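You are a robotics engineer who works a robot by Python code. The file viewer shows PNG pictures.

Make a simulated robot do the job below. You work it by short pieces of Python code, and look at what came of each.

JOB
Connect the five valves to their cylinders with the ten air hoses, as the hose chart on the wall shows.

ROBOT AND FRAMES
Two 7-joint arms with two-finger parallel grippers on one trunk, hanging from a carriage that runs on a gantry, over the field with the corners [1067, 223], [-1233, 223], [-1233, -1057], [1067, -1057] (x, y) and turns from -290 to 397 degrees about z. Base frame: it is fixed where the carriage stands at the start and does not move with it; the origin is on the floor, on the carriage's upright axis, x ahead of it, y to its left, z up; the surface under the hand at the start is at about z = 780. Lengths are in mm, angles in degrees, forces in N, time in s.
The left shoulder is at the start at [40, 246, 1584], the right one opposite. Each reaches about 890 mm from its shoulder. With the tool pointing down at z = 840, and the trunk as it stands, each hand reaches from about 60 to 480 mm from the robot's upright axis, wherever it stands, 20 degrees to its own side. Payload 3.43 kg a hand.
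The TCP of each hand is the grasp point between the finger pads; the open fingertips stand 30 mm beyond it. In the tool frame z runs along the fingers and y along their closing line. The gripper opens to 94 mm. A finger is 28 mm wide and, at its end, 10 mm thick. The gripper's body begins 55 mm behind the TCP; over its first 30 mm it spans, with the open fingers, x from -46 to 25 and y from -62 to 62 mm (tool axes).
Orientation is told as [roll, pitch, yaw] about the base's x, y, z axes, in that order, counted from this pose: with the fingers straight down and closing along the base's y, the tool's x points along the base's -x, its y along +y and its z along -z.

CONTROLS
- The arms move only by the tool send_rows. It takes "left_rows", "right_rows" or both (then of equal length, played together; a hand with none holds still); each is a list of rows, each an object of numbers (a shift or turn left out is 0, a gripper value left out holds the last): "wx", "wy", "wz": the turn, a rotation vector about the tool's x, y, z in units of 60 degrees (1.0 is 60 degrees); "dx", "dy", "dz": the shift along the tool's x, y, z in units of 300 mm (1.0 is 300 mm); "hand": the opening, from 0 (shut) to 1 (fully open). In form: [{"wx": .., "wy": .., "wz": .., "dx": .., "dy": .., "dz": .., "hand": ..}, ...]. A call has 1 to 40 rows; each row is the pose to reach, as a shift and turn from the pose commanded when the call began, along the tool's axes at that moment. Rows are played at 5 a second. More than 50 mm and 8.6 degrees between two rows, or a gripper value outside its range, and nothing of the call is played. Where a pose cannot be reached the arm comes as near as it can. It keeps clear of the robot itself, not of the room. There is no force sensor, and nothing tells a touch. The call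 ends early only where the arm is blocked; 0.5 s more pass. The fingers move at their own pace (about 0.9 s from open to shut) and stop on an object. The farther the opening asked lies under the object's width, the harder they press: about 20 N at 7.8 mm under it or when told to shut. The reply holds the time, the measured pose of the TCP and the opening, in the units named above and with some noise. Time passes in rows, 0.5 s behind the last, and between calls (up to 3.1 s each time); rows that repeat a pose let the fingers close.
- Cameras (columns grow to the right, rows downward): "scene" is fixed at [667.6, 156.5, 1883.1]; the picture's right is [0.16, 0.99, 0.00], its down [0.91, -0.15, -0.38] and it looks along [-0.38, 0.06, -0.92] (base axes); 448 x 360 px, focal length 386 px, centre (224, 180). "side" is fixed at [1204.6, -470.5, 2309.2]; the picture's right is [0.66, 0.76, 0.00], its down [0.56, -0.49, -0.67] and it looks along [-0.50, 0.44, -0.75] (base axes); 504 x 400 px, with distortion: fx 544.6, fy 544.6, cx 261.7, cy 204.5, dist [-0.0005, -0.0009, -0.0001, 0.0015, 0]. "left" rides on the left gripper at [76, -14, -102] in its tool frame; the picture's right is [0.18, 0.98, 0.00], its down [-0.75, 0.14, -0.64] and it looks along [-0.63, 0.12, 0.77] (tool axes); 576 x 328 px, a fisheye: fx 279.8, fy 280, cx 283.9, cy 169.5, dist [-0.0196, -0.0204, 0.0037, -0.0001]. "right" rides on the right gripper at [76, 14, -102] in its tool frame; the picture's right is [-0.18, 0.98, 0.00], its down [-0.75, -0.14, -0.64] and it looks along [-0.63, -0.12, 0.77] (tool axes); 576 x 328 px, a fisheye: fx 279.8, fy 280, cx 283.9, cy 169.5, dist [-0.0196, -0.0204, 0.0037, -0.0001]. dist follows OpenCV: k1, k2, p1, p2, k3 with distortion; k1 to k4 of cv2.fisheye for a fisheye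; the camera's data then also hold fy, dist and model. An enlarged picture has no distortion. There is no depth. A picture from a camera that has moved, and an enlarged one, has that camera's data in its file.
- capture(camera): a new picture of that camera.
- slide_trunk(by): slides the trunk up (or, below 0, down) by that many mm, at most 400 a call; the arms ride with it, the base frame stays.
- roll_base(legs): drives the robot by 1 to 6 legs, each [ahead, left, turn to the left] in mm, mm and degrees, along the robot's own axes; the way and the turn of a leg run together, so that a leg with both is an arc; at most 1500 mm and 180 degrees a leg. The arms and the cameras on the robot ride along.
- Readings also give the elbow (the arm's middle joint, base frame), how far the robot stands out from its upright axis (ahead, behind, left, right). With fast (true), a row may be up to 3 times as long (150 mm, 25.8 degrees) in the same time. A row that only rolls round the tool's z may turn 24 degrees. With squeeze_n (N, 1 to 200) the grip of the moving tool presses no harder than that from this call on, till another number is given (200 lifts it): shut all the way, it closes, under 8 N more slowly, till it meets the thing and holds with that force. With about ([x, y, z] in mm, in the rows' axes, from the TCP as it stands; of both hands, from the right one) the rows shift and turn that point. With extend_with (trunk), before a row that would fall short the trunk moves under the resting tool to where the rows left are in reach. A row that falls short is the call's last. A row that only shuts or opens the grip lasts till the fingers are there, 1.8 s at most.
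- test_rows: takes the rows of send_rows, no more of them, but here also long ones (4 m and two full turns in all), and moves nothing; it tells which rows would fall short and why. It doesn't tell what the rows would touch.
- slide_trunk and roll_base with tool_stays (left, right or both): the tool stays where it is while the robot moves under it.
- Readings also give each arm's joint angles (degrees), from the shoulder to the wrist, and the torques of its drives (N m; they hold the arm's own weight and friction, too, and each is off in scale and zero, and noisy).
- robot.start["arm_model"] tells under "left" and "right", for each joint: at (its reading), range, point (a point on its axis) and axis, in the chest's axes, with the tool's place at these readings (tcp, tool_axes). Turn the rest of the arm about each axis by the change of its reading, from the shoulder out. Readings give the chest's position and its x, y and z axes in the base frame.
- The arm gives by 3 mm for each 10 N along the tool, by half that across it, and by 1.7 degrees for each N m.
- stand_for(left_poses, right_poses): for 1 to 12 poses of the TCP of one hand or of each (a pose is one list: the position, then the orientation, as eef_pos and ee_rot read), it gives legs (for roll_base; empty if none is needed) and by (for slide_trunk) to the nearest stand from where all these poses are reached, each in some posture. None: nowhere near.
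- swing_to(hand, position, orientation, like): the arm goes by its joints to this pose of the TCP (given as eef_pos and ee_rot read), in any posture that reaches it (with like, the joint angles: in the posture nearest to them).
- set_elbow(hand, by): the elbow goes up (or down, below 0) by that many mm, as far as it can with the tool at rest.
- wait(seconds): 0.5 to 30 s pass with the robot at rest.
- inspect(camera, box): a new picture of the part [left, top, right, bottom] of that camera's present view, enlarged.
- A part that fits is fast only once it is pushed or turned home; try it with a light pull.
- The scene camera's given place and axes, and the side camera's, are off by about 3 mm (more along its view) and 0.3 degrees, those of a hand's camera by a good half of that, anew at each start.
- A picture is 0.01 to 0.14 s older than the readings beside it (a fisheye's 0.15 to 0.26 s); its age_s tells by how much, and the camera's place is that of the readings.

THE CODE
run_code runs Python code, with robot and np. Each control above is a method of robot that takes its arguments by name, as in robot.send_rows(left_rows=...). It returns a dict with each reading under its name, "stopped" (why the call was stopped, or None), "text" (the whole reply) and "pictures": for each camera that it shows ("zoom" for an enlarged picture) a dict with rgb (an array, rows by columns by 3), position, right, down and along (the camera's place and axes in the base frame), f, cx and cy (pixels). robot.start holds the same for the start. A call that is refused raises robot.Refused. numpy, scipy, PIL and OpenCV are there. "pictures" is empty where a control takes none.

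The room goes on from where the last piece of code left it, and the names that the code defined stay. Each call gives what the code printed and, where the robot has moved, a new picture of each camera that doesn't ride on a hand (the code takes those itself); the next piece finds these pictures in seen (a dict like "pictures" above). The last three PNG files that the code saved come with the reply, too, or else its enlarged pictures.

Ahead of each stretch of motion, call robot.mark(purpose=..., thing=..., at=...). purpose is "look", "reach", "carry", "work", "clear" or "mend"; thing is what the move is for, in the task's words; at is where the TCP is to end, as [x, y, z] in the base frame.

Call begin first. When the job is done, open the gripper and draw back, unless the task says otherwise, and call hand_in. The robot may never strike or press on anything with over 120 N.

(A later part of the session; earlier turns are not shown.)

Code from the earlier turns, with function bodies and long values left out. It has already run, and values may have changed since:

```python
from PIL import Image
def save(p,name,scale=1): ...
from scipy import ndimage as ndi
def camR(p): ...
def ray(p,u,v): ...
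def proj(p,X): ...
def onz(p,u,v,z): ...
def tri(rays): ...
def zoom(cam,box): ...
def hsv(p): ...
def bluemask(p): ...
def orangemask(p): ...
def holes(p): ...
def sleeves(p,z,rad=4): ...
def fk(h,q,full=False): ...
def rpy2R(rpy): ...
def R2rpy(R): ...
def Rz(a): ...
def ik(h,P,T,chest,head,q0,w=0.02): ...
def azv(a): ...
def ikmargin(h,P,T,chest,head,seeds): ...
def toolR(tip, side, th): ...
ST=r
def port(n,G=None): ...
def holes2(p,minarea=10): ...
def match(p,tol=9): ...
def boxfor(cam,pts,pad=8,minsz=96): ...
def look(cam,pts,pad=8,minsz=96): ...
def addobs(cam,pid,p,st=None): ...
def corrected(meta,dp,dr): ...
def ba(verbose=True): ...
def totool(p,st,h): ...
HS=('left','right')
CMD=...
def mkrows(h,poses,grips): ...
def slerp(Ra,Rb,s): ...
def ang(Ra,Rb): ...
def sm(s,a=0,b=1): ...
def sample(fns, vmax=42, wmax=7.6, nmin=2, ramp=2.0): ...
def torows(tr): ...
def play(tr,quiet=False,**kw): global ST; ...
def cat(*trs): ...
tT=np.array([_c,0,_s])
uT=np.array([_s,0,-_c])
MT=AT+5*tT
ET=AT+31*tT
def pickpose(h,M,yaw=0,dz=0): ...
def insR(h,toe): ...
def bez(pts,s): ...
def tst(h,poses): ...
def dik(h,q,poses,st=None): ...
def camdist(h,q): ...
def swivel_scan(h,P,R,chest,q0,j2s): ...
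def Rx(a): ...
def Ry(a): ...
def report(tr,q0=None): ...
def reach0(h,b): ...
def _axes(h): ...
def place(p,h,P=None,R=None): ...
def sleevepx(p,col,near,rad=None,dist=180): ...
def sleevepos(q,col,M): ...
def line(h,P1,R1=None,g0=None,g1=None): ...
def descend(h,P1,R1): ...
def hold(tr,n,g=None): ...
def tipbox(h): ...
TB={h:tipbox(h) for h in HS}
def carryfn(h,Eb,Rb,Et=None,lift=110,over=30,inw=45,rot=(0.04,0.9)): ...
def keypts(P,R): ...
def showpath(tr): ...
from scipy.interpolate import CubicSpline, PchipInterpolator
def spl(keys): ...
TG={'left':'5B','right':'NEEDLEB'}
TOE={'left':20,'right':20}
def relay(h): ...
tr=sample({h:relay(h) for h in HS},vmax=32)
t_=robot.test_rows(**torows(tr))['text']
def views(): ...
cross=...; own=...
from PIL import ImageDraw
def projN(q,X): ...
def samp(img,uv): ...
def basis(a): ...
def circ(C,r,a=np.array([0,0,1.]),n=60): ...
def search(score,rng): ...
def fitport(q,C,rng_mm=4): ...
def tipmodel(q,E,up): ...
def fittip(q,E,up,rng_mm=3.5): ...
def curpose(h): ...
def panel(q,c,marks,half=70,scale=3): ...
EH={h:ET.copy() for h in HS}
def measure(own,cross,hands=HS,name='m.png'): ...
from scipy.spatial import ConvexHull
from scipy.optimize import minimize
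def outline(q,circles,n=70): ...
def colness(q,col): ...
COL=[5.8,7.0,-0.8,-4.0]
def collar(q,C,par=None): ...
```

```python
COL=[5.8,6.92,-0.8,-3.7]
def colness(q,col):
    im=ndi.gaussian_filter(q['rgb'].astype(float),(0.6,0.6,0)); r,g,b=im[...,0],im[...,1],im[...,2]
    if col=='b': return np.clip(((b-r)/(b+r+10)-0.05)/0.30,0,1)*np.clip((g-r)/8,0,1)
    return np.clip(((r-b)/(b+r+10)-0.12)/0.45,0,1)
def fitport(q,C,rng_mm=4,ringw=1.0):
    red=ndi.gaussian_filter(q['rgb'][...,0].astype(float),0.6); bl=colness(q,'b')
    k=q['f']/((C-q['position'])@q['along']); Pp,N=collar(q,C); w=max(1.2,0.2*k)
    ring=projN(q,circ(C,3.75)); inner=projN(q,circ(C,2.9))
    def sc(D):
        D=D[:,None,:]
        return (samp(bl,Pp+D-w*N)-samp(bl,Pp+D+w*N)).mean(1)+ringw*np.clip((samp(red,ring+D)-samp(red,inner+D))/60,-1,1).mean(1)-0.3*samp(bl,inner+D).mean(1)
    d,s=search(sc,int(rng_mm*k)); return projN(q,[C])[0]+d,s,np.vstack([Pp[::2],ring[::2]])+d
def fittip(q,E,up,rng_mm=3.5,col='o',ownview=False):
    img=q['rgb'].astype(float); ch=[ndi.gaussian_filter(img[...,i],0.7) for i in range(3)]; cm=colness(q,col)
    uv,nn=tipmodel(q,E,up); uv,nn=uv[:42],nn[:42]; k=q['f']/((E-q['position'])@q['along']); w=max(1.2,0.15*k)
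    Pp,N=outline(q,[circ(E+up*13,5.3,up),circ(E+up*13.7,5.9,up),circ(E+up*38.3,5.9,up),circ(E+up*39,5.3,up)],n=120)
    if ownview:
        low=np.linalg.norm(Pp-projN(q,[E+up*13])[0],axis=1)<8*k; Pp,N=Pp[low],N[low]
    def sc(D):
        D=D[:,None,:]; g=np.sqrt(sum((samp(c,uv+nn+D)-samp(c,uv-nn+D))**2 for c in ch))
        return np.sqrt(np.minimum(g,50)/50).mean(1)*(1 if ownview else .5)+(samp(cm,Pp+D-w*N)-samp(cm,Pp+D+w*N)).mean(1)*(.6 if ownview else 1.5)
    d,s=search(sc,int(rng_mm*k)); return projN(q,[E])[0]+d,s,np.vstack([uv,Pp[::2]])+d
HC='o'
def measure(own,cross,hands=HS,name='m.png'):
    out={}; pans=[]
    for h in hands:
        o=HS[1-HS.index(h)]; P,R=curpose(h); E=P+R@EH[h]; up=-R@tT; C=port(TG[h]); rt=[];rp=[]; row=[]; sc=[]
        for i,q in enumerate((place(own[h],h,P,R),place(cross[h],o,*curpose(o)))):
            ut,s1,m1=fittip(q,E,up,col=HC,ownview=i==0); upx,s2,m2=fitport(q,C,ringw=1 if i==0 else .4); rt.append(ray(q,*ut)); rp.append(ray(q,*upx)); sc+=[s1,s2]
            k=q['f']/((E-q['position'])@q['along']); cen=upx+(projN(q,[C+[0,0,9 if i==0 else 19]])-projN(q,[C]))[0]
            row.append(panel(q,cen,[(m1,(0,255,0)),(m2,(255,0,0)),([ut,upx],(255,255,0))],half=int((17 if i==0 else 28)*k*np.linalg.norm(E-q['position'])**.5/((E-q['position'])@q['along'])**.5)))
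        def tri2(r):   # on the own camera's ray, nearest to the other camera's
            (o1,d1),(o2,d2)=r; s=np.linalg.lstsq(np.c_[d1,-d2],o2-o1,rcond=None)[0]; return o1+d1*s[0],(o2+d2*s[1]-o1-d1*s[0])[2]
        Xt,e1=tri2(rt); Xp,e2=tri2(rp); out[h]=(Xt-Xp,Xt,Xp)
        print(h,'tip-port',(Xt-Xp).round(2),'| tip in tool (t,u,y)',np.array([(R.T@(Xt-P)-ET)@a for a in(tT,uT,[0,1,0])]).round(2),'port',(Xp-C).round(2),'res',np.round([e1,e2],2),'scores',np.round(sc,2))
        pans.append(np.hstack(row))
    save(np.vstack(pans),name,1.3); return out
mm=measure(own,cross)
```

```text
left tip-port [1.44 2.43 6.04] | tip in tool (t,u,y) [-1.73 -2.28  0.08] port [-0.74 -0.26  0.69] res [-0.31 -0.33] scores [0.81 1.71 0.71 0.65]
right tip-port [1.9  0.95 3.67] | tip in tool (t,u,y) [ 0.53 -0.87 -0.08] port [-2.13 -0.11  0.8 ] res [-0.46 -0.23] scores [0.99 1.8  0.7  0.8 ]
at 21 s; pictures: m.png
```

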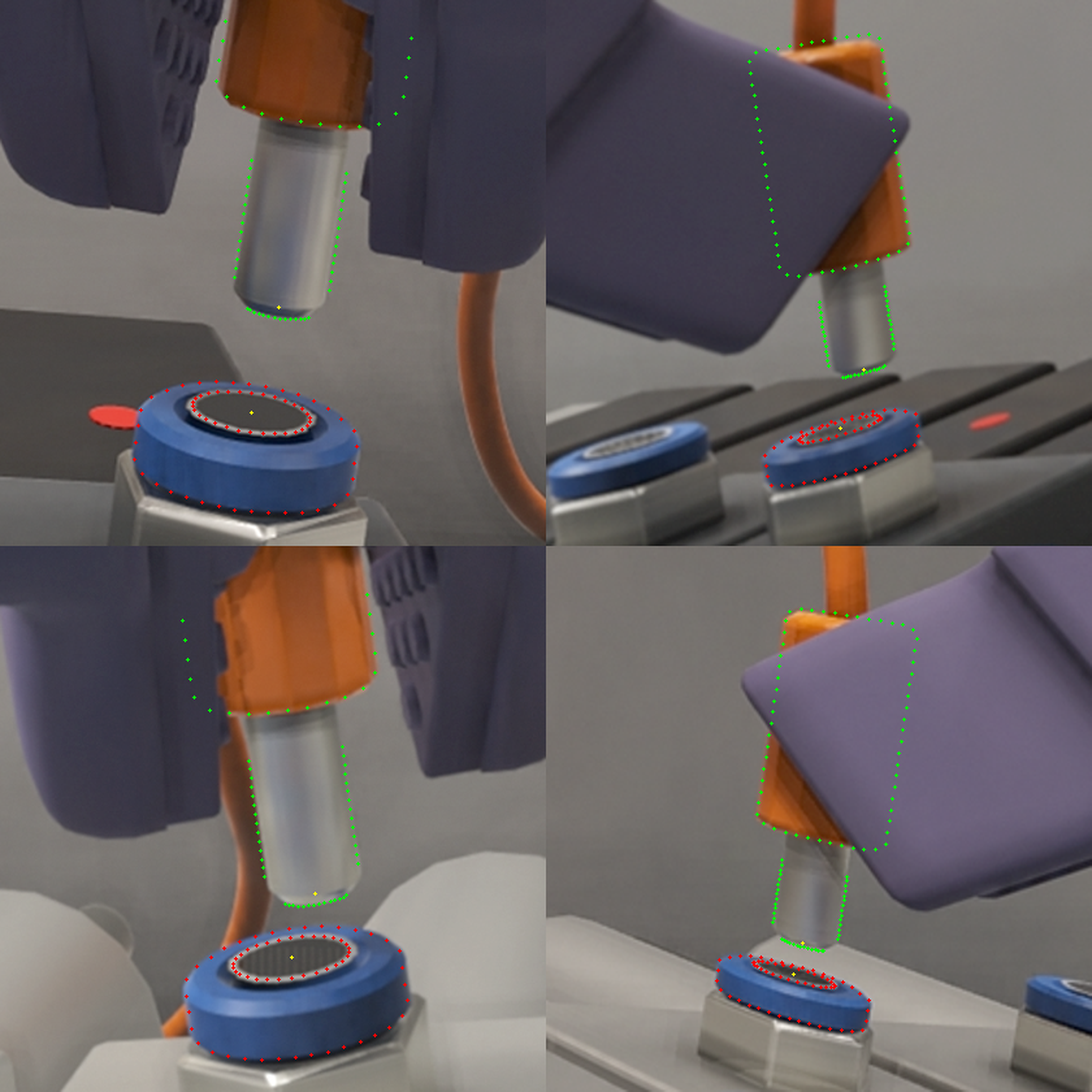

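```python
for h in HS:
    P,R=curpose(h); EH[h]=R.T@(mm[h][1]-P)
tr=sample({h:descend(h,CMD[h][0]-mm[h][0]+[0,0,1.5],CMD[h][1]) for h in HS},vmax=4,nmin=3)
r=play(tr)
own,cross=views(); mm=measure(own,cross)
```

```text
["left joints allow a turn about the tool's z of: [290.0, -20.0]", "right joints allow a turn about the tool's z of: [60.0, -290.0]"]
left err [-0.   0.4 -0.3] [0.09 0.24 0.21] w 10.5 q [0.3, -3.3, -15.6, 79.4, -1.6, -30.7, -4.6]
right err [0.8 0.  1. ] [-0.07 -0.09 -0.08] w 10.8 q [1.2, 7.9, -19.5, 82.5, -6.1, -30.7, 9.0]
left tip-port [-0.05 -0.25  1.94] | tip in tool (t,u,y) [-1.72 -2.13  0.05] port [-0.71 -0.17  0.24] res [-0.81 -0.7 ] scores [1.   1.38 0.78 0.61]
right tip-port [ 0.43 -0.17  2.47] | tip in tool (t,u,y) [ 0.38 -0.57 -0.12] port [-2.41 -0.21 -0.02] res [0.08 0.2 ] scores [1.05 1.76 0.71 0.76]
at 22 s; pictures: scene, side, m.png
```

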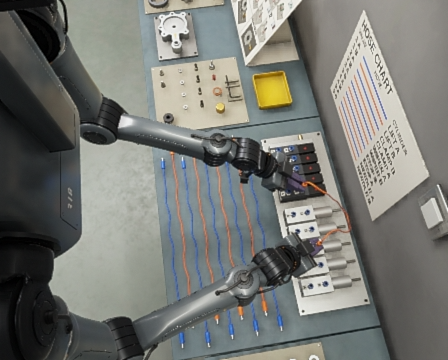

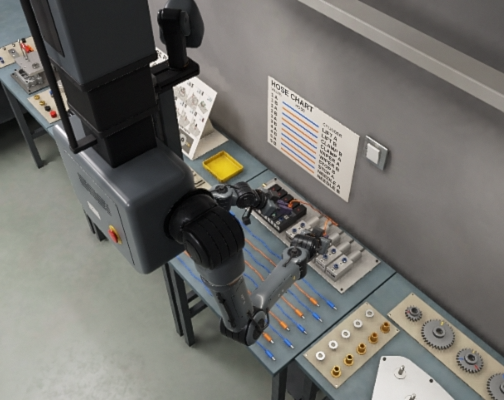

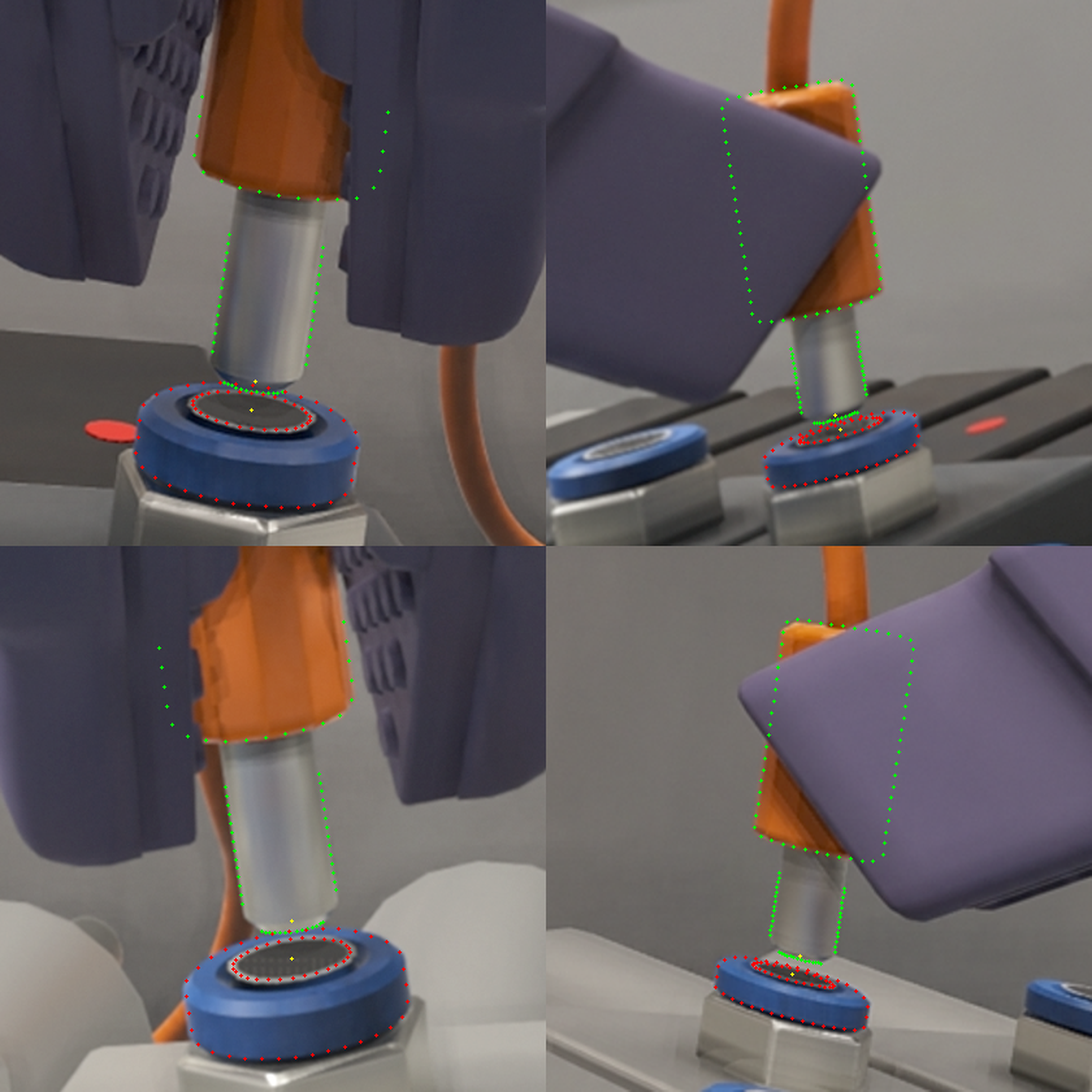

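```python
Z0={h:CMD[h][0]-mm[h][0] for h in HS}   # commanded TCP with the tip end level with the port's mouth
def push(depth,step=3.0,hands=HS,extra=1):
    fn={}
    for h in hands:
        P0,R=CMD[h]; P1=Z0[h]-[0,0,depth[h] if isinstance(depth,dict) else depth]
        fn[h]=(lambda P0,P1,R:(lambda s:(np.r_[P0[:2]+(P1-P0)[:2]*sm(s,0,.15),P0[2]+(P1-P0)[2]*s],R,None)))(P0,P1,R)
    tr=sample(fn,vmax=step,ramp=1); return cat(tr,hold(tr,extra)) if extra else tr
def show(name='a.png'):
    own,cross=views(); rows=[]
    for h in HS:
        o=HS[1-HS.index(h)]; C=port(TG[h]); row=[]
        for i,q in enumerate((place(own[h],h,*curpose(h)),place(cross[h],o,*curpose(o)))):
            k=q['f']/((C-q['position'])@q['along']); row.append(panel(q,projN(q,[C+[0,0,6 if i==0 else 12]])[0],[],half=int((17 if i==0 else 30)*k)))
        rows.append(np.hstack(row))
    save(np.vstack(rows),name,1.2); return own,cross
robot.mark(purpose='work',thing='push the plugs into valve 5 B and NEEDLE B',at=[float(v) for v in Z0['left']-[0,0,13]])
print([ST[h+'_joint torques'] for h in HS])
r=play(push(8)); print([r[h+'_joint torques'] for h in HS])
own,cross=show()
```

```text
[[11.59, -5.49, 0.08, 10.41, -0.08, 0.81, -0.01], [10.76, -0.92, 1.2, 9.54, 0.26, 0.79, -0.04]]
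["left joints allow a turn about the tool's z of: [290.0, -20.0]", "right joints allow a turn about the tool's z of: [60.0, -290.0]"]
left err [-0.5 -0.3  1.4] [0.35 0.08 0.03] w 10.5 q [0.6, -3.3, -15.6, 77.6, -1.7, -29.0, -4.6]
right err [ 1.4 -0.   0.4] [0.19 0.07 0.1 ] w 10.8 q [1.5, 7.7, -19.7, 80.5, -5.7, -28.9, 8.7]
[[9.25, -4.58, 0.26, 8.69, -0.08, 0.2, -0.01], [9.69, -0.45, 1.68, 7.91, 0.24, 0.42, -0.06]]
at 23 s; pictures: scene, side, a.png
```

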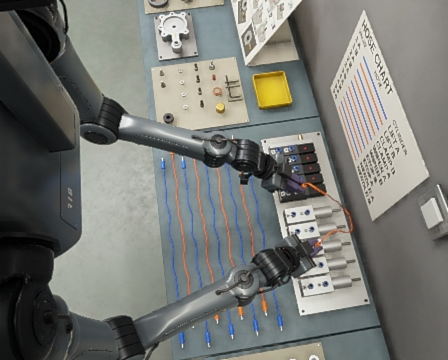

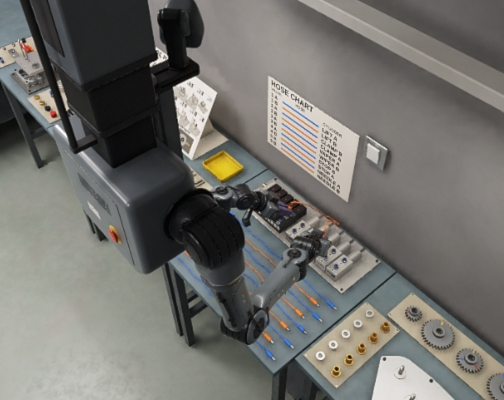

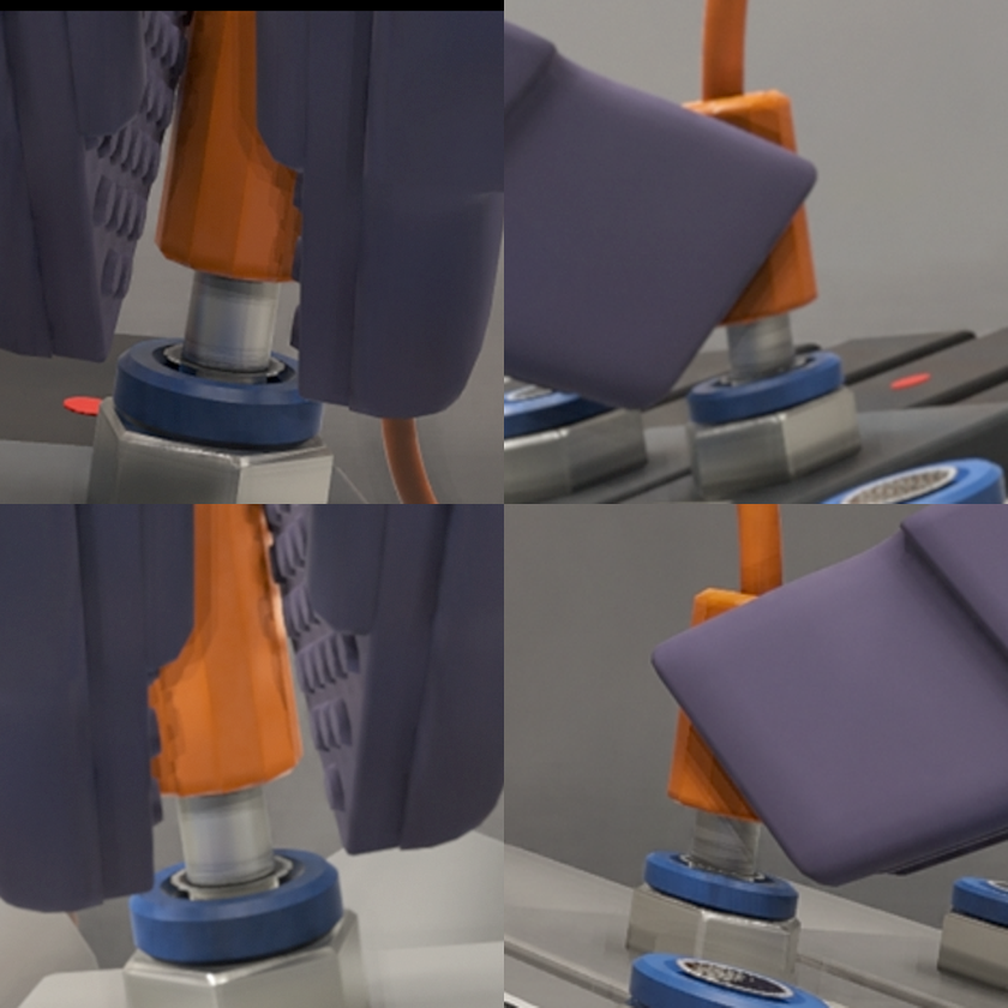

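```python
r=play(push(16)); print([r[h+'_joint torques'] for h in HS])
own,cross=show()
```

```text
["left joints allow a turn about the tool's z of: [290.0, -20.0]", "right joints allow a turn about the tool's z of: [60.0, -290.0]"]
left err [-0.1  0.1  4.4] [ 0.61 -0.09 -0.15] w 10.5 q [0.9, -3.4, -15.5, 76.3, -1.8, -27.5, -4.6]
right err [0.8 0.3 2.9] [0.38 0.14 0.1 ] w 10.8 q [1.7, 7.5, -19.8, 79.2, -5.5, -27.5, 8.5]
[[7.99, -4.18, 0.38, 5.77, 0.01, -0.54, 0.0], [9.03, -0.25, 1.44, 5.36, 0.24, -0.19, 0.0]]
at 24 s; pictures: scene, side, a.png
```

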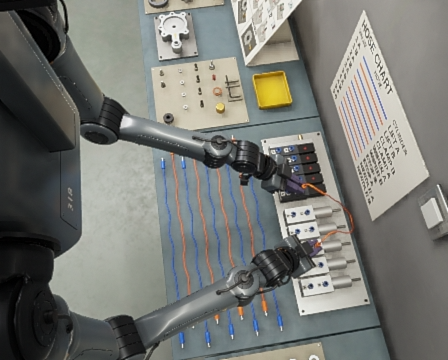

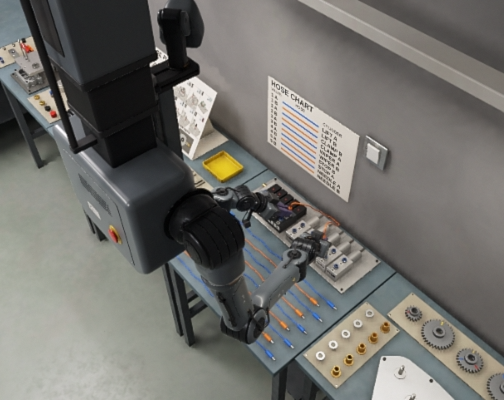

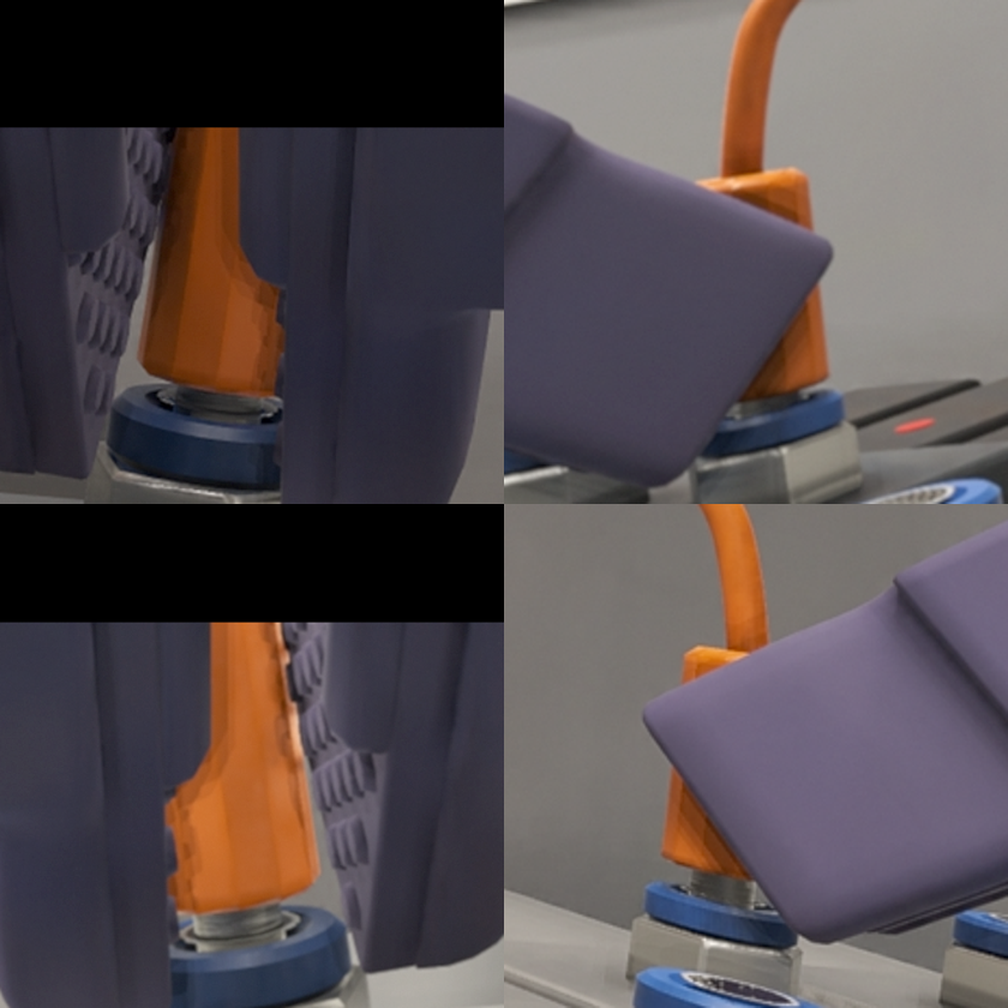

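```python
def gap(own,verbose=True):
    out={}
    for h in HS:
        P,R=curpose(h); q=place(own[h],h,P,R); E=P+R@EH[h]; up=-R@tT; k=q['f']/((E-q['position'])@q['along'])
        cm=colness(q,HC); Pp,N=outline(q,[circ(E+up*13,5.3,up),circ(E+up*13.7,5.9,up),circ(E+up*38.3,5.9,up)],n=160)
        low=np.linalg.norm(Pp-projN(q,[E+up*13])[0],axis=1)<8*k; Pp,N=Pp[low],N[low]
        d,s=search(lambda D:(samp(cm,Pp+D[:,None]-1.5*N)-samp(cm,Pp+D[:,None]+1.5*N)).mean(1),int(3*k))
        ub=projN(q,[E+up*13])[0]+d
        C=E+up*11; bl=colness(q,'b'); Pc,Nc=collar(q,C); upv=(projN(q,[C+up])-projN(q,[C]))[0]; sel=Nc@upv<0.3*np.linalg.norm(upv); Pc,Nc=Pc[sel],Nc[sel]
        d2,s2=search(lambda D:(samp(bl,Pc+D[:,None]-2*Nc)-samp(bl,Pc+D[:,None]+2*Nc)).mean(1),int(4*k))
        uc=projN(q,[C])[0]+d2; g=(ub-uc)@upv/(upv@upv); sl=d@upv/(upv@upv)
        out[h]=g
        if verbose: print(h,'gap %.2f'%g,'slip in grip %.2f'%sl,'scores %.2f %.2f'%(s,s2))
    return out
gap(own)
r=play(push(21)); print([r[h+'_joint torques'] for h in HS])
own,cross=show(); gap(own)
```

```text
left gap 1.53 slip in grip 0.06 scores 0.45 0.37
right gap 2.37 slip in grip 0.06 scores 0.48 0.52
["left joints allow a turn about the tool's z of: [290.0, -20.0]", "right joints allow a turn about the tool's z of: [60.0, -290.0]"]
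left err [ 0.3 -0.3  8.1] [ 1.4  -0.24  0.01] w 10.5 q [0.9, -3.3, -15.5, 75.7, -1.7, -26.2, -4.6]
right err [ 0.6 -0.   6.9] [0.85 0.31 0.2 ] w 10.8 q [1.7, 7.5, -19.9, 78.7, -5.4, -26.5, 8.4]
[[4.05, -2.74, 0.46, 1.35, -0.1, -1.65, 0.02], [5.96, 0.84, 0.8, 2.78, 0.1, -0.89, 0.0]]
left gap -0.11 slip in grip 0.19 scores 0.47 0.36
right gap -0.03 slip in grip 0.17 scores 0.56 0.51
at 25 s; pictures: scene, side, a.png
```

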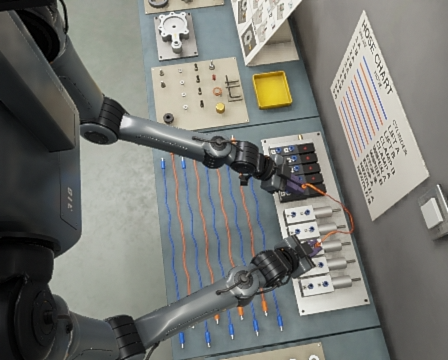

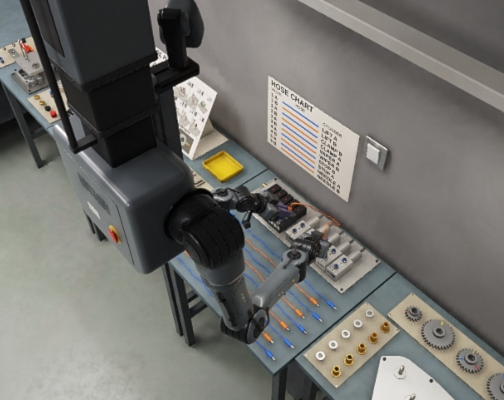

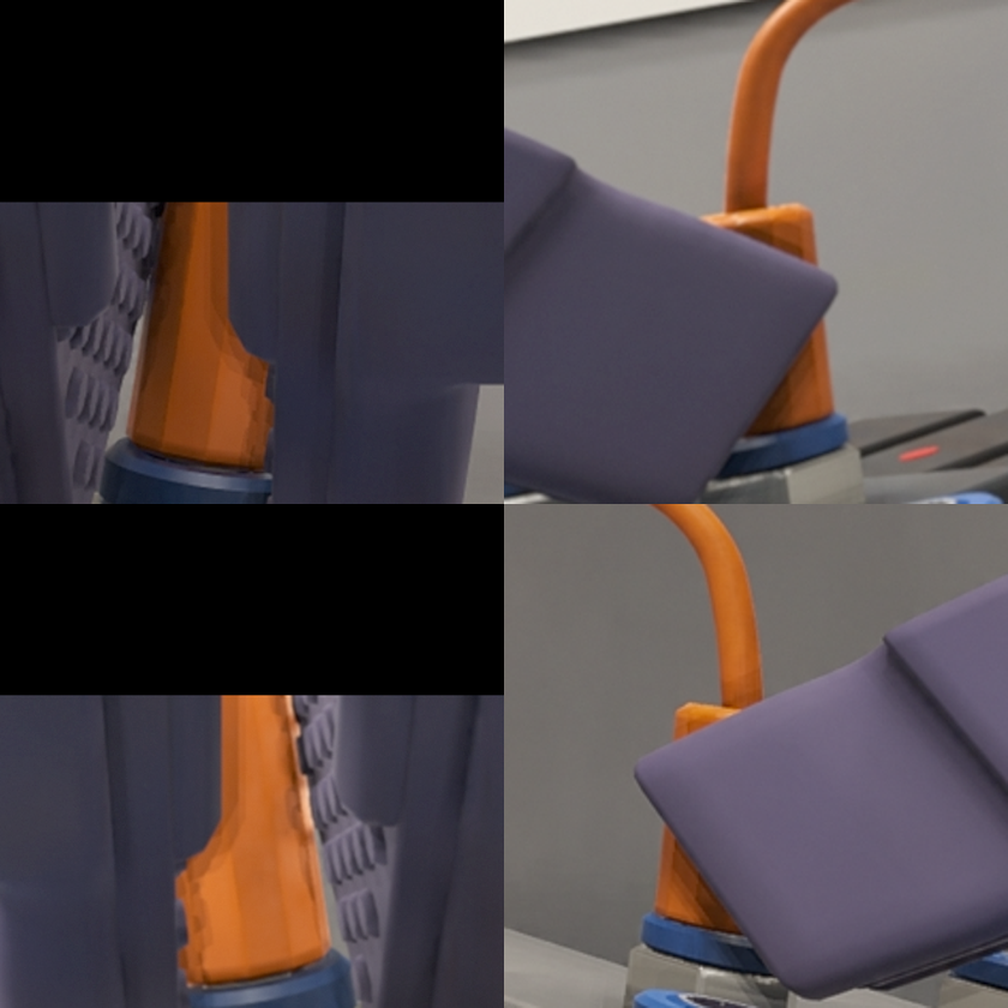

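```python
robot.mark(purpose='work',thing='light pull on the plugs in valve 5 B and NEEDLE B',at=[float(v) for v in Z0['left']-[0,0,7]])
r=play(push(7,step=5)); print([r[h+'_joint torques'] for h in HS])
own,cross=show(); gap(own)
```

```text
["left joints allow a turn about the tool's z of: [290.0, -20.0]", "right joints allow a turn about the tool's z of: [60.0, -290.0]"]
left err [ 0.4 -0.1 -3.7] [-0.48  0.45  0.31] w 10.5 q [1.0, -3.4, -15.6, 76.9, -1.6, -29.4, -4.6]
right err [ 0.4  1.4 -4.4] [-0.66 -0.24 -0.1 ] w 10.8 q [2.0, 7.5, -19.8, 79.5, -5.7, -29.1, 8.6]
[[13.21, -5.33, -0.23, 14.19, -0.26, 1.72, -0.02], [14.13, -1.51, 2.56, 12.95, 0.44, 1.77, -0.01]]
left gap 0.02 slip in grip 0.04 scores 0.50 0.37
right gap 1.21 slip in grip 0.12 scores 0.50 0.50
at 26 s; pictures: scene, side, a.png
```

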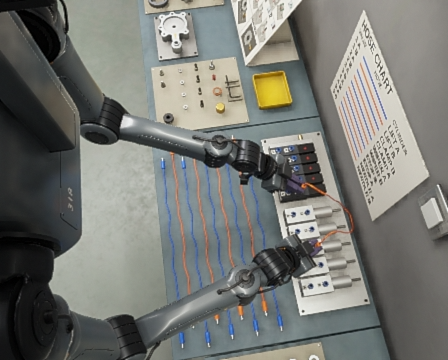

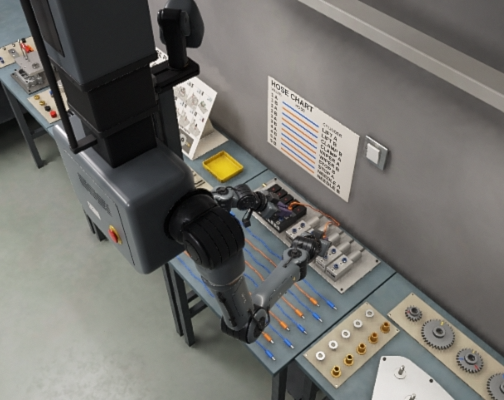

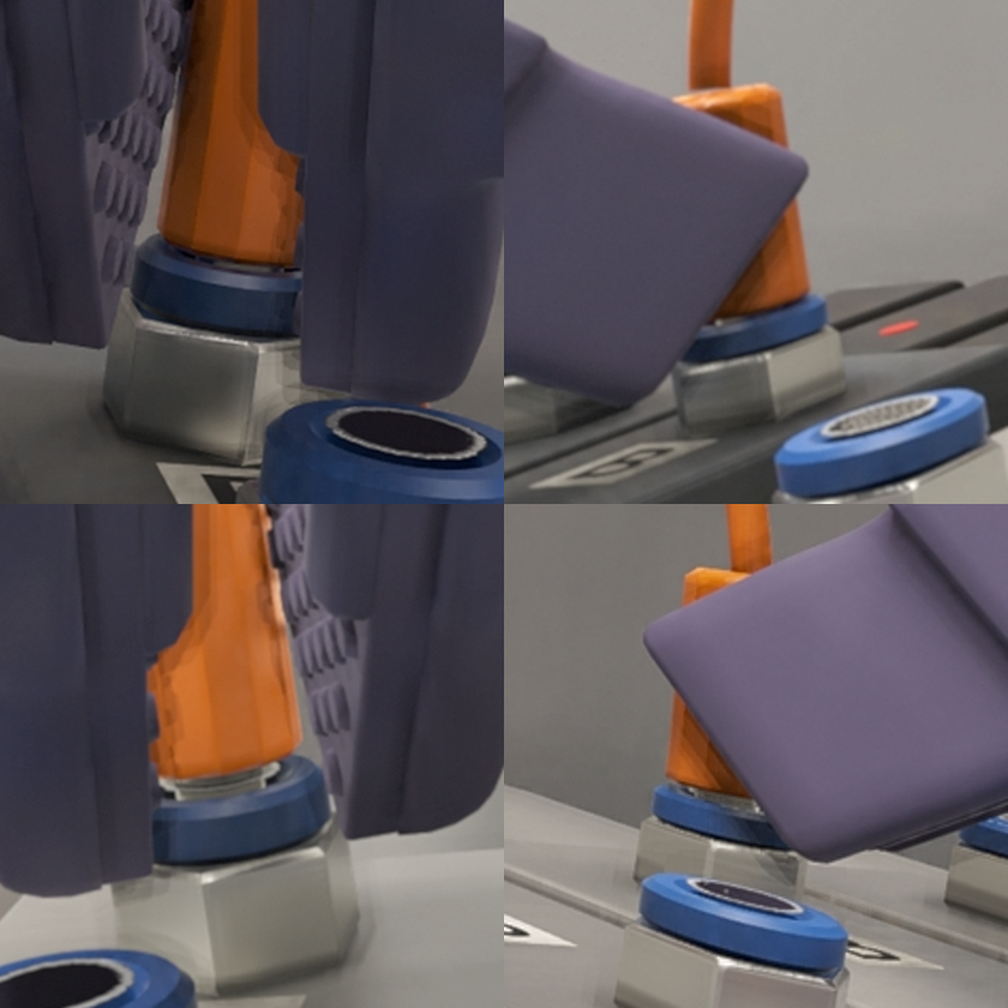

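```python
robot.mark(purpose='work',thing='push the plug home in NEEDLE B',at=[float(v) for v in Z0['right']-[0,0,13]])
r=play(push({'left':13,'right':26},step=5)); print([r[h+'_joint torques'] for h in HS])
own,cross=show(); gap(own)
r=play(push({'left':13,'right':5},step=7),quiet=False); print([r[h+'_joint torques'] for h in HS])
own,cross=show('b.png'); gap(own)
```

```text
["left joints allow a turn about the tool's z of: [290.0, -20.0]", "right joints allow a turn about the tool's z of: [60.0, -290.0]"]
left err [ 0.4 -0.2  2. ] [0.28 0.17 0.11] w 10.5 q [0.8, -3.3, -15.6, 76.7, -1.6, -28.3, -4.6]
right err [ 0.8 -0.2 11.7] [1.62 0.52 0.02] w 10.8 q [1.7, 7.4, -20.0, 78.2, -5.0, -25.2, 8.2]
[[9.51, -4.47, -0.47, 8.95, -0.3, 0.49, -0.04], [2.31, 2.02, 0.21, -0.85, -0.16, -2.2, 0.01]]
left gap 1.77 slip in grip -0.01 scores 0.46 0.41
right gap 0.04 slip in grip 0.63 scores 0.55 0.52
["left joints allow a turn about the tool's z of: [290.0, -20.0]", "right joints allow a turn about the tool's z of: [60.0, -290.0]"]
left err [ 0.3 -0.2  2. ] [ 0.33  0.02 -0.05] w 10.5 q [0.9, -3.3, -15.6, 76.6, -1.7, -28.2, -4.5]
right err [ 1.4  0.8 -1.9] [-0.35 -0.2   0.02] w 11.1 q [1.7, 7.6, -19.7, 80.6, -5.7, -29.5, 8.7]
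[[9.74, -4.87, 0.13, 9.07, -0.09, 0.53, 0.01], [11.5, -0.98, 1.44, 10.87, 0.08, 1.28, -0.01]]
left gap 1.80 slip in grip 0.00 scores 0.46 0.41
right gap 5.02 slip in grip 0.65 scores 0.49 0.63
at 29 s; pictures: scene, side, a.png, b.png
```

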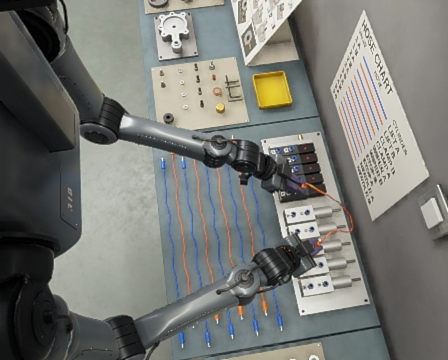

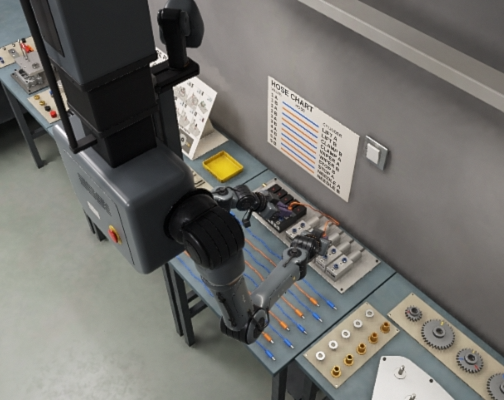

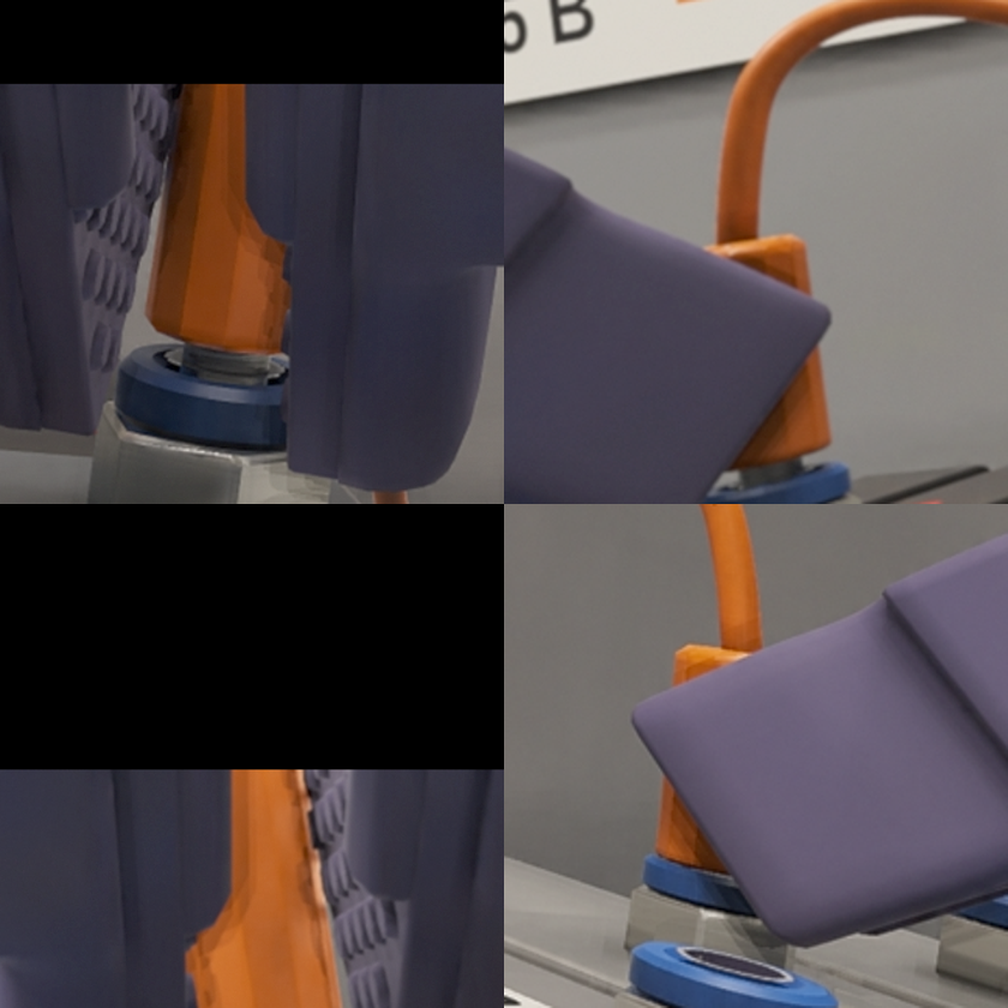

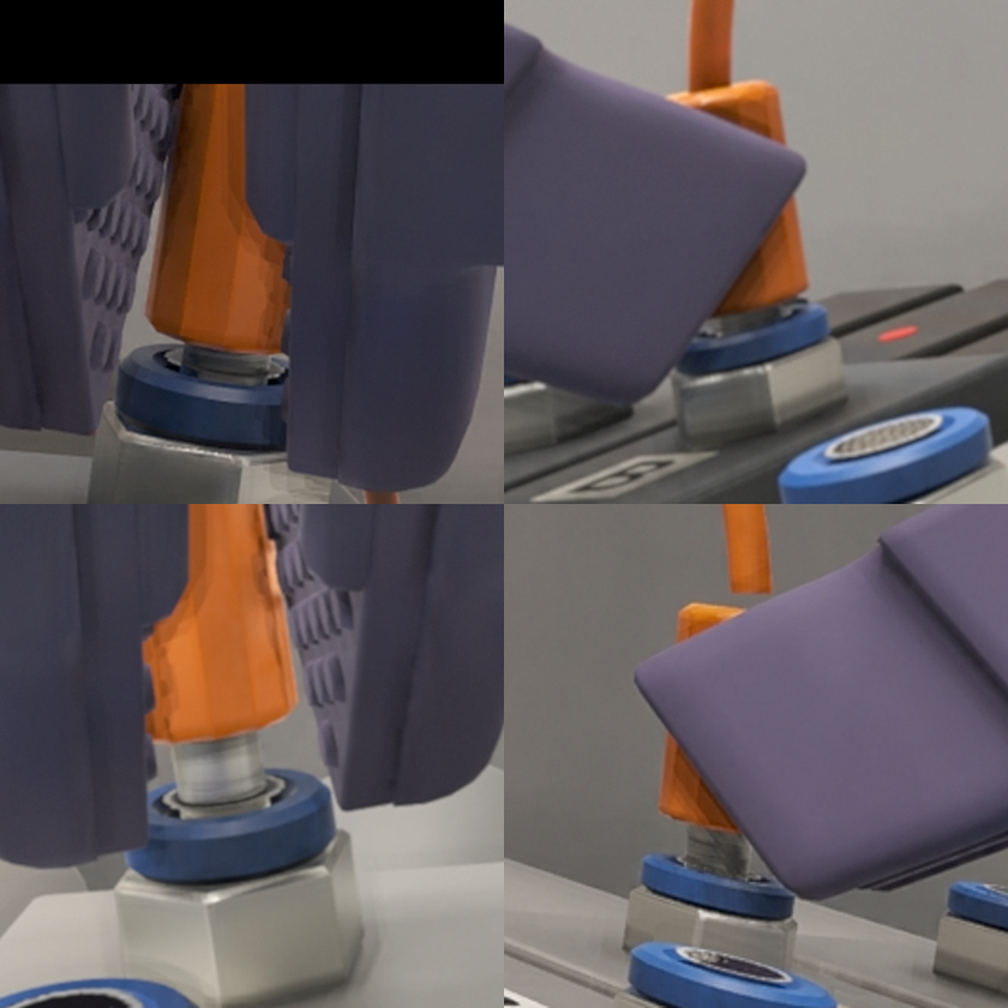

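```python
def force(r,base={'left':(10.41,0.81),'right':(9.54,0.79)}):
    return {h:(round((base[h][0]-r[h+'_joint torques'][3])/.52,1),round((base[h][1]-r[h+'_joint torques'][5])/.172,1)) for h in HS}
robot.mark(purpose='mend',thing='push the plugs home again in valve 5 B and NEEDLE B',at=[float(v) for v in Z0['left']-[0,0,13]])
r=play(push(16,step=4,extra=3)); print(force(r)); own,cross=show('a.png'); gap(own)
r=play(push(22,step=3,extra=3)); print(force(r)); own,cross=show('b.png'); gap(own)
r=play(push(13.5,step=5,extra=2)); print(force(r)); own,cross=show('c.png'); gap(own)
```

```text
["left joints allow a turn about the tool's z of: [290.0, -20.0]", "right joints allow a turn about the tool's z of: [60.0, -290.0]"]
left err [0.6 0.5 4. ] [ 0.63 -0.03  0.03] w 10.5 q [0.9, -3.3, -15.6, 76.3, -1.7, -27.6, -4.5]
right err [ 0.1 -0.   3.9] [ 0.61  0.09 -0.05] w 11.1 q [1.7, 7.5, -19.9, 79.3, -5.3, -27.5, 8.4]
{'left': (7.3, 5.5), 'right': (7.9, 6.6)}
left gap 0.97 slip in grip 0.09 scores 0.45 0.37
right gap 2.14 slip in grip 0.64 scores 0.50 0.53
["left joints allow a turn about the tool's z of: [290.0, -20.0]", "right joints allow a turn about the tool's z of: [60.0, -290.0]"]
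left err [0.6 0.6 8.5] [ 1.4  -0.24  0.11] w 10.5 q [0.9, -3.3, -15.6, 75.7, -1.8, -26.2, -4.6]
right err [1.  0.2 6.1] [0.73 0.33 0.18] w 11.1 q [1.7, 7.5, -19.9, 78.6, -5.2, -26.5, 8.3]
{'left': (15.2, 12.9), 'right': (12.7, 9.6)}
left gap -0.11 slip in grip 0.26 scores 0.46 0.34
right gap -0.16 slip in grip 0.74 scores 0.56 0.50
["left joints allow a turn about the tool's z of: [290.0, -20.0]", "right joints allow a turn about the tool's z of: [60.0, -290.0]"]
left err [0.7 1.  0.5] [0.56 0.07 0.11] w 10.5 q [1.0, -3.3, -15.7, 76.1, -1.6, -27.8, -4.5]
right err [ 0.8  0.7 -1.9] [0.  0.  0.1] w 11.1 q [1.9, 7.4, -19.9, 78.9, -5.4, -27.9, 8.4]
{'left': (2.7, 2.6), 'right': (0.1, -0.9)}
left gap 0.12 slip in grip 0.25 scores 0.46 0.34
right gap -0.02 slip in grip 0.69 scores 0.59 0.54
at 33 s; pictures: scene, side, a.png, b.png, c.png
```

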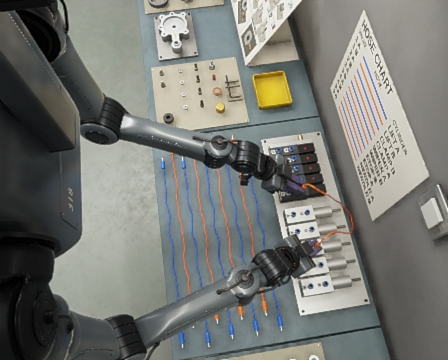

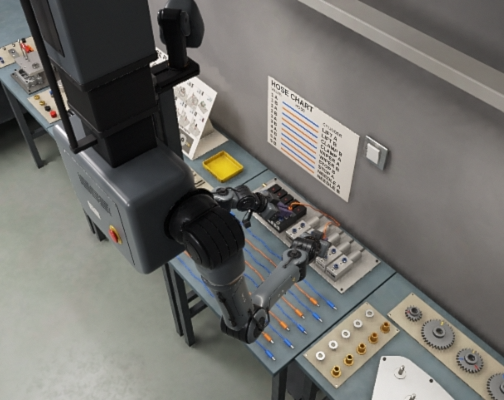

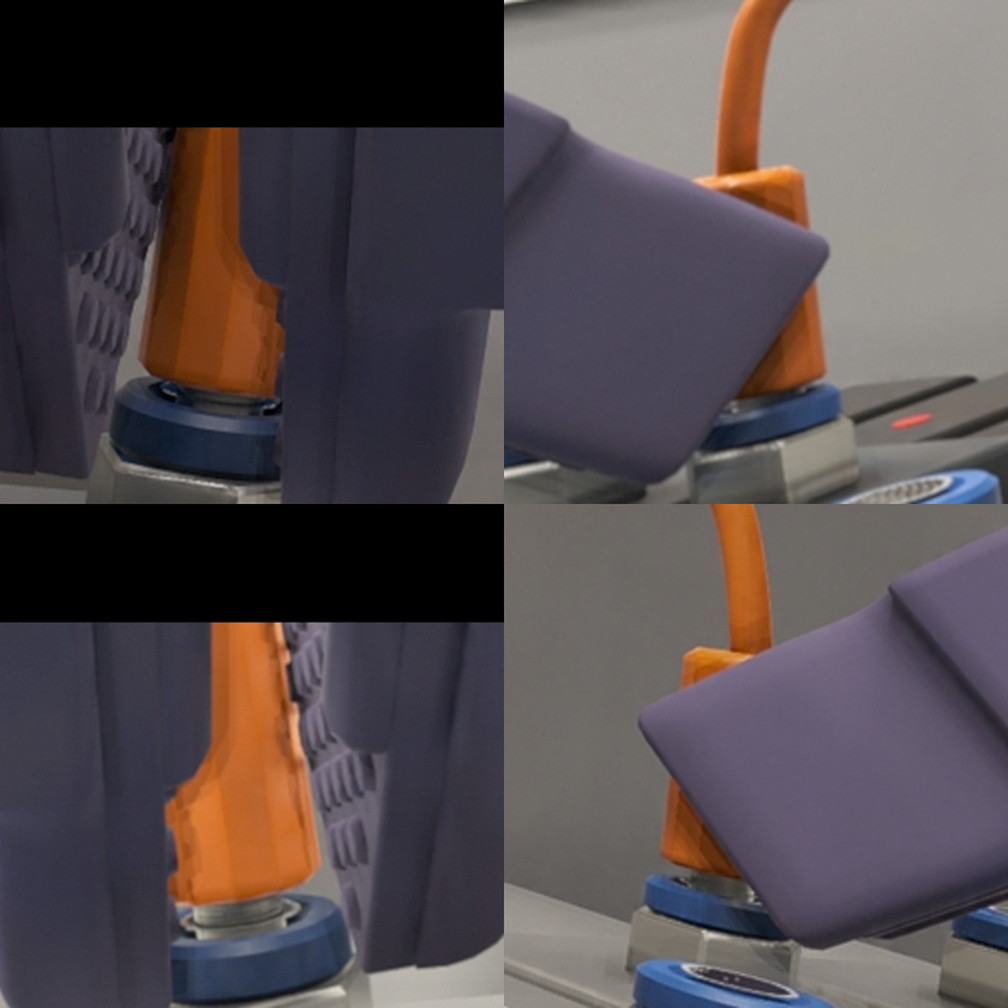

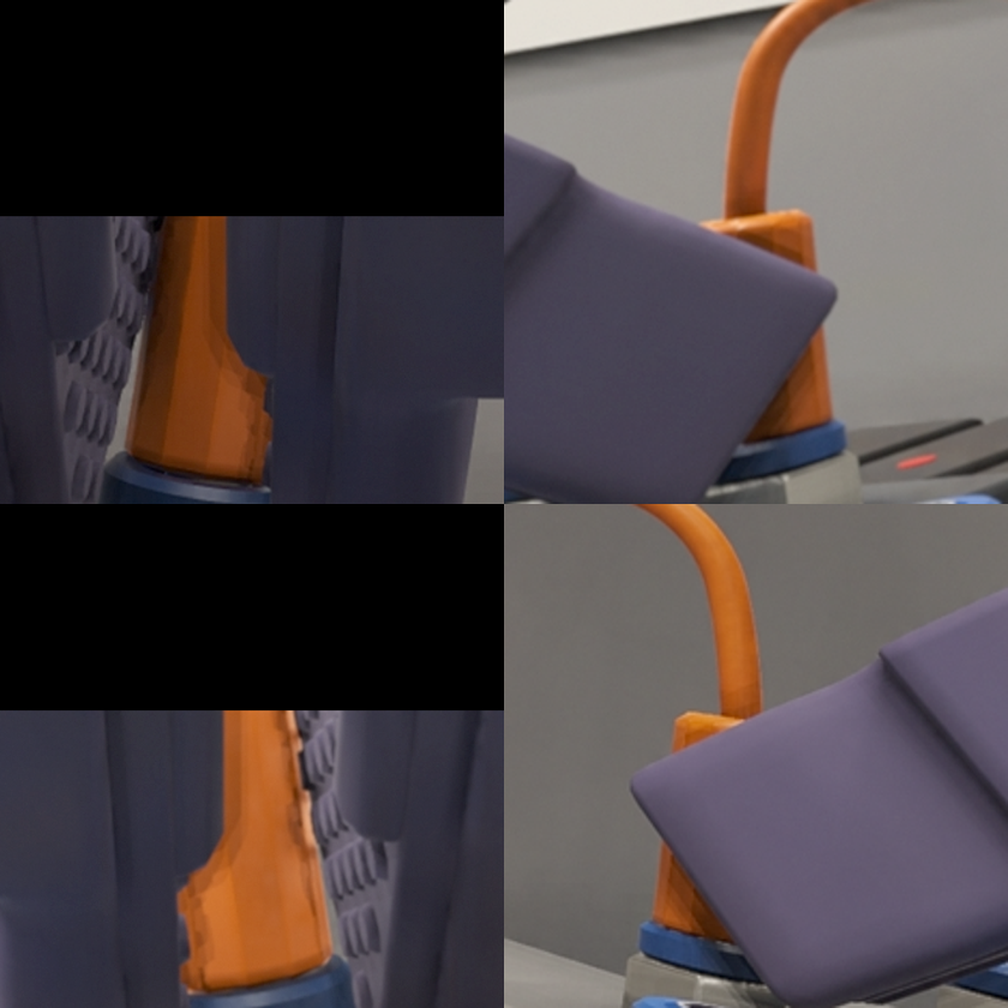

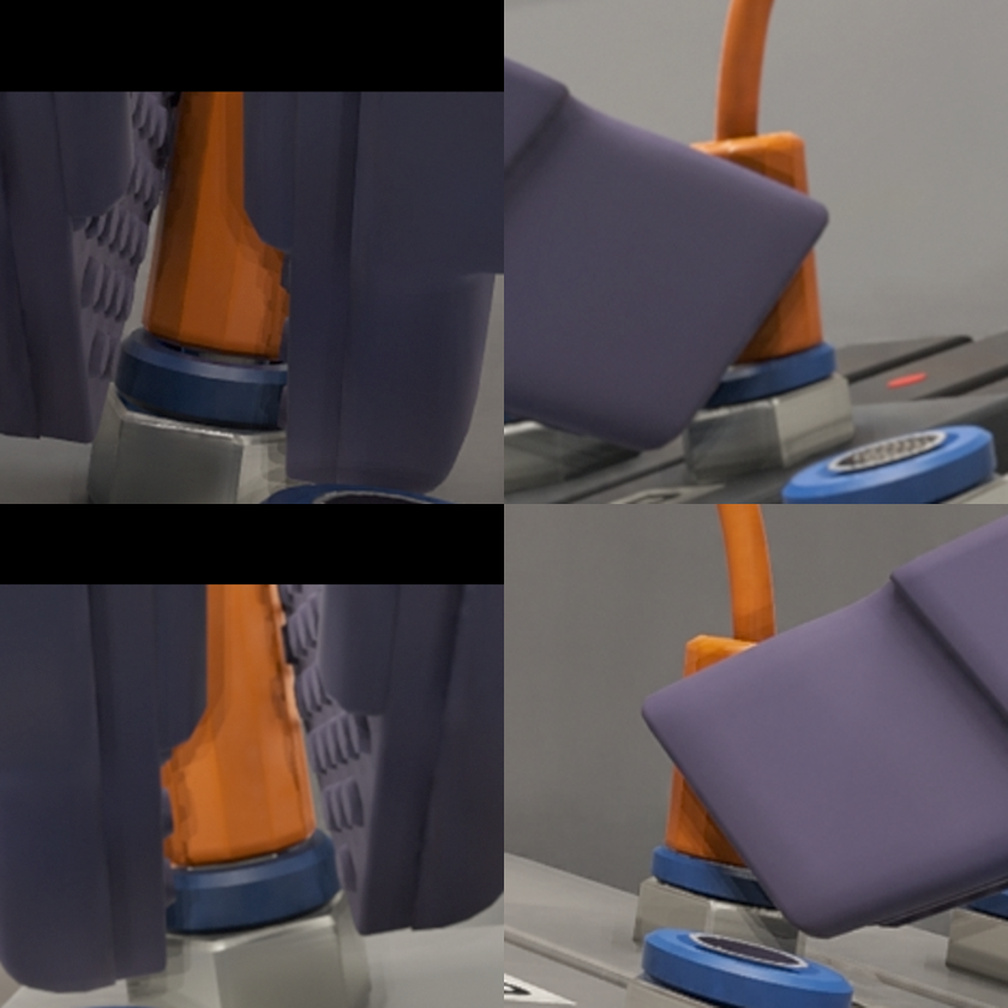

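```python
def retfn(h,M,b=0,opn=22,yaw=0,back=100,rot=(0.22,0.88)):
    P0,R0_=CMD[h]; P1,R1=pickpose(h,M,yaw); d=-R0_[:,2]
    A=P0+d*back*.4; B=P0+d*back; pre=P1+[0,0,30]
    mid=(B+pre)/2; mid[2]=max(B[2],pre[2]+70)-15; mid[1]=min(mid[1],B[1]-20)
    f=spl([P0,A,B*.8+mid*.2,mid,pre*[1,1,0]*.85+mid*[1,1,0]*.15+[0,0,pre[2]+40],pre,P1])
    return lambda s:(f(s),Rx(b*np.sin(np.pi*np.clip((s-.3)/.55,0,1))**2)@slerp(R0_,R1,sm(s,*rot)),opn+(26-opn)*(s>.3))
def openrows(opn,n=2): return {h:[(CMD[h][0],CMD[h][1],opn)]*n for h in HS}
def lowest(tr):
    for h,t in tr.items():
        s=''
        for e in t:
            K=keypts(*e[:2])[1:]; f=K[:4].mean(0); s+=' (%d,%d,%d)'%(f[0],f[1],K[:,2].min())
        print(h,s)
def Mof(col,k):
    y=(340.0 if col=='o' else 307.0)-66*k; dx=0 if col=='o' else 44.1
    return {'left':[99.0+dx,y+0.2,785.1],'right':[607.0+dx,y+0.2,785.8]}
M=Mof('o',1)
tr=sample({h:retfn(h,M[h]) for h in HS}); lowest(tr); report(tr); print(robot.test_rows(**torows(tr))['text'])
```

```text
left  (308,426,843) (298,404,862) (283,374,886) (266,353,894) (250,342,891) (234,334,888) (217,328,884) (202,321,880) (187,314,877) (170,306,873) (153,298,868) (136,291,860) (122,285,852) (112,281,844) (106,278,836) (99,276,826) (94,274,813) (93,274,789) (93,274,779)
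right  (481,428,845) (489,405,864) (502,376,888) (514,354,896) (523,343,893) (531,335,890) (540,328,886) (548,322,882) (556,315,879) (565,307,875) (575,299,870) (585,291,861) (593,285,853) (599,281,845) (603,278,837) (607,276,827) (611,274,814) (612,274,790) (612,274,780)
  left 19 min cam 76.0 at 17 min j2 -3.0 j4min 68.0 |j5| 29.0 end [ 19.  19. -51.  68. -28. -95. -21.]
  right 19 min cam 70.0 at 17 min j2 8.0 j4min 62.0 |j5| 47.0 end [ 22.  14. -49.  62. -45. -97.  -5.]
every row is in reach
at 33 s; pictures: scene, side
```

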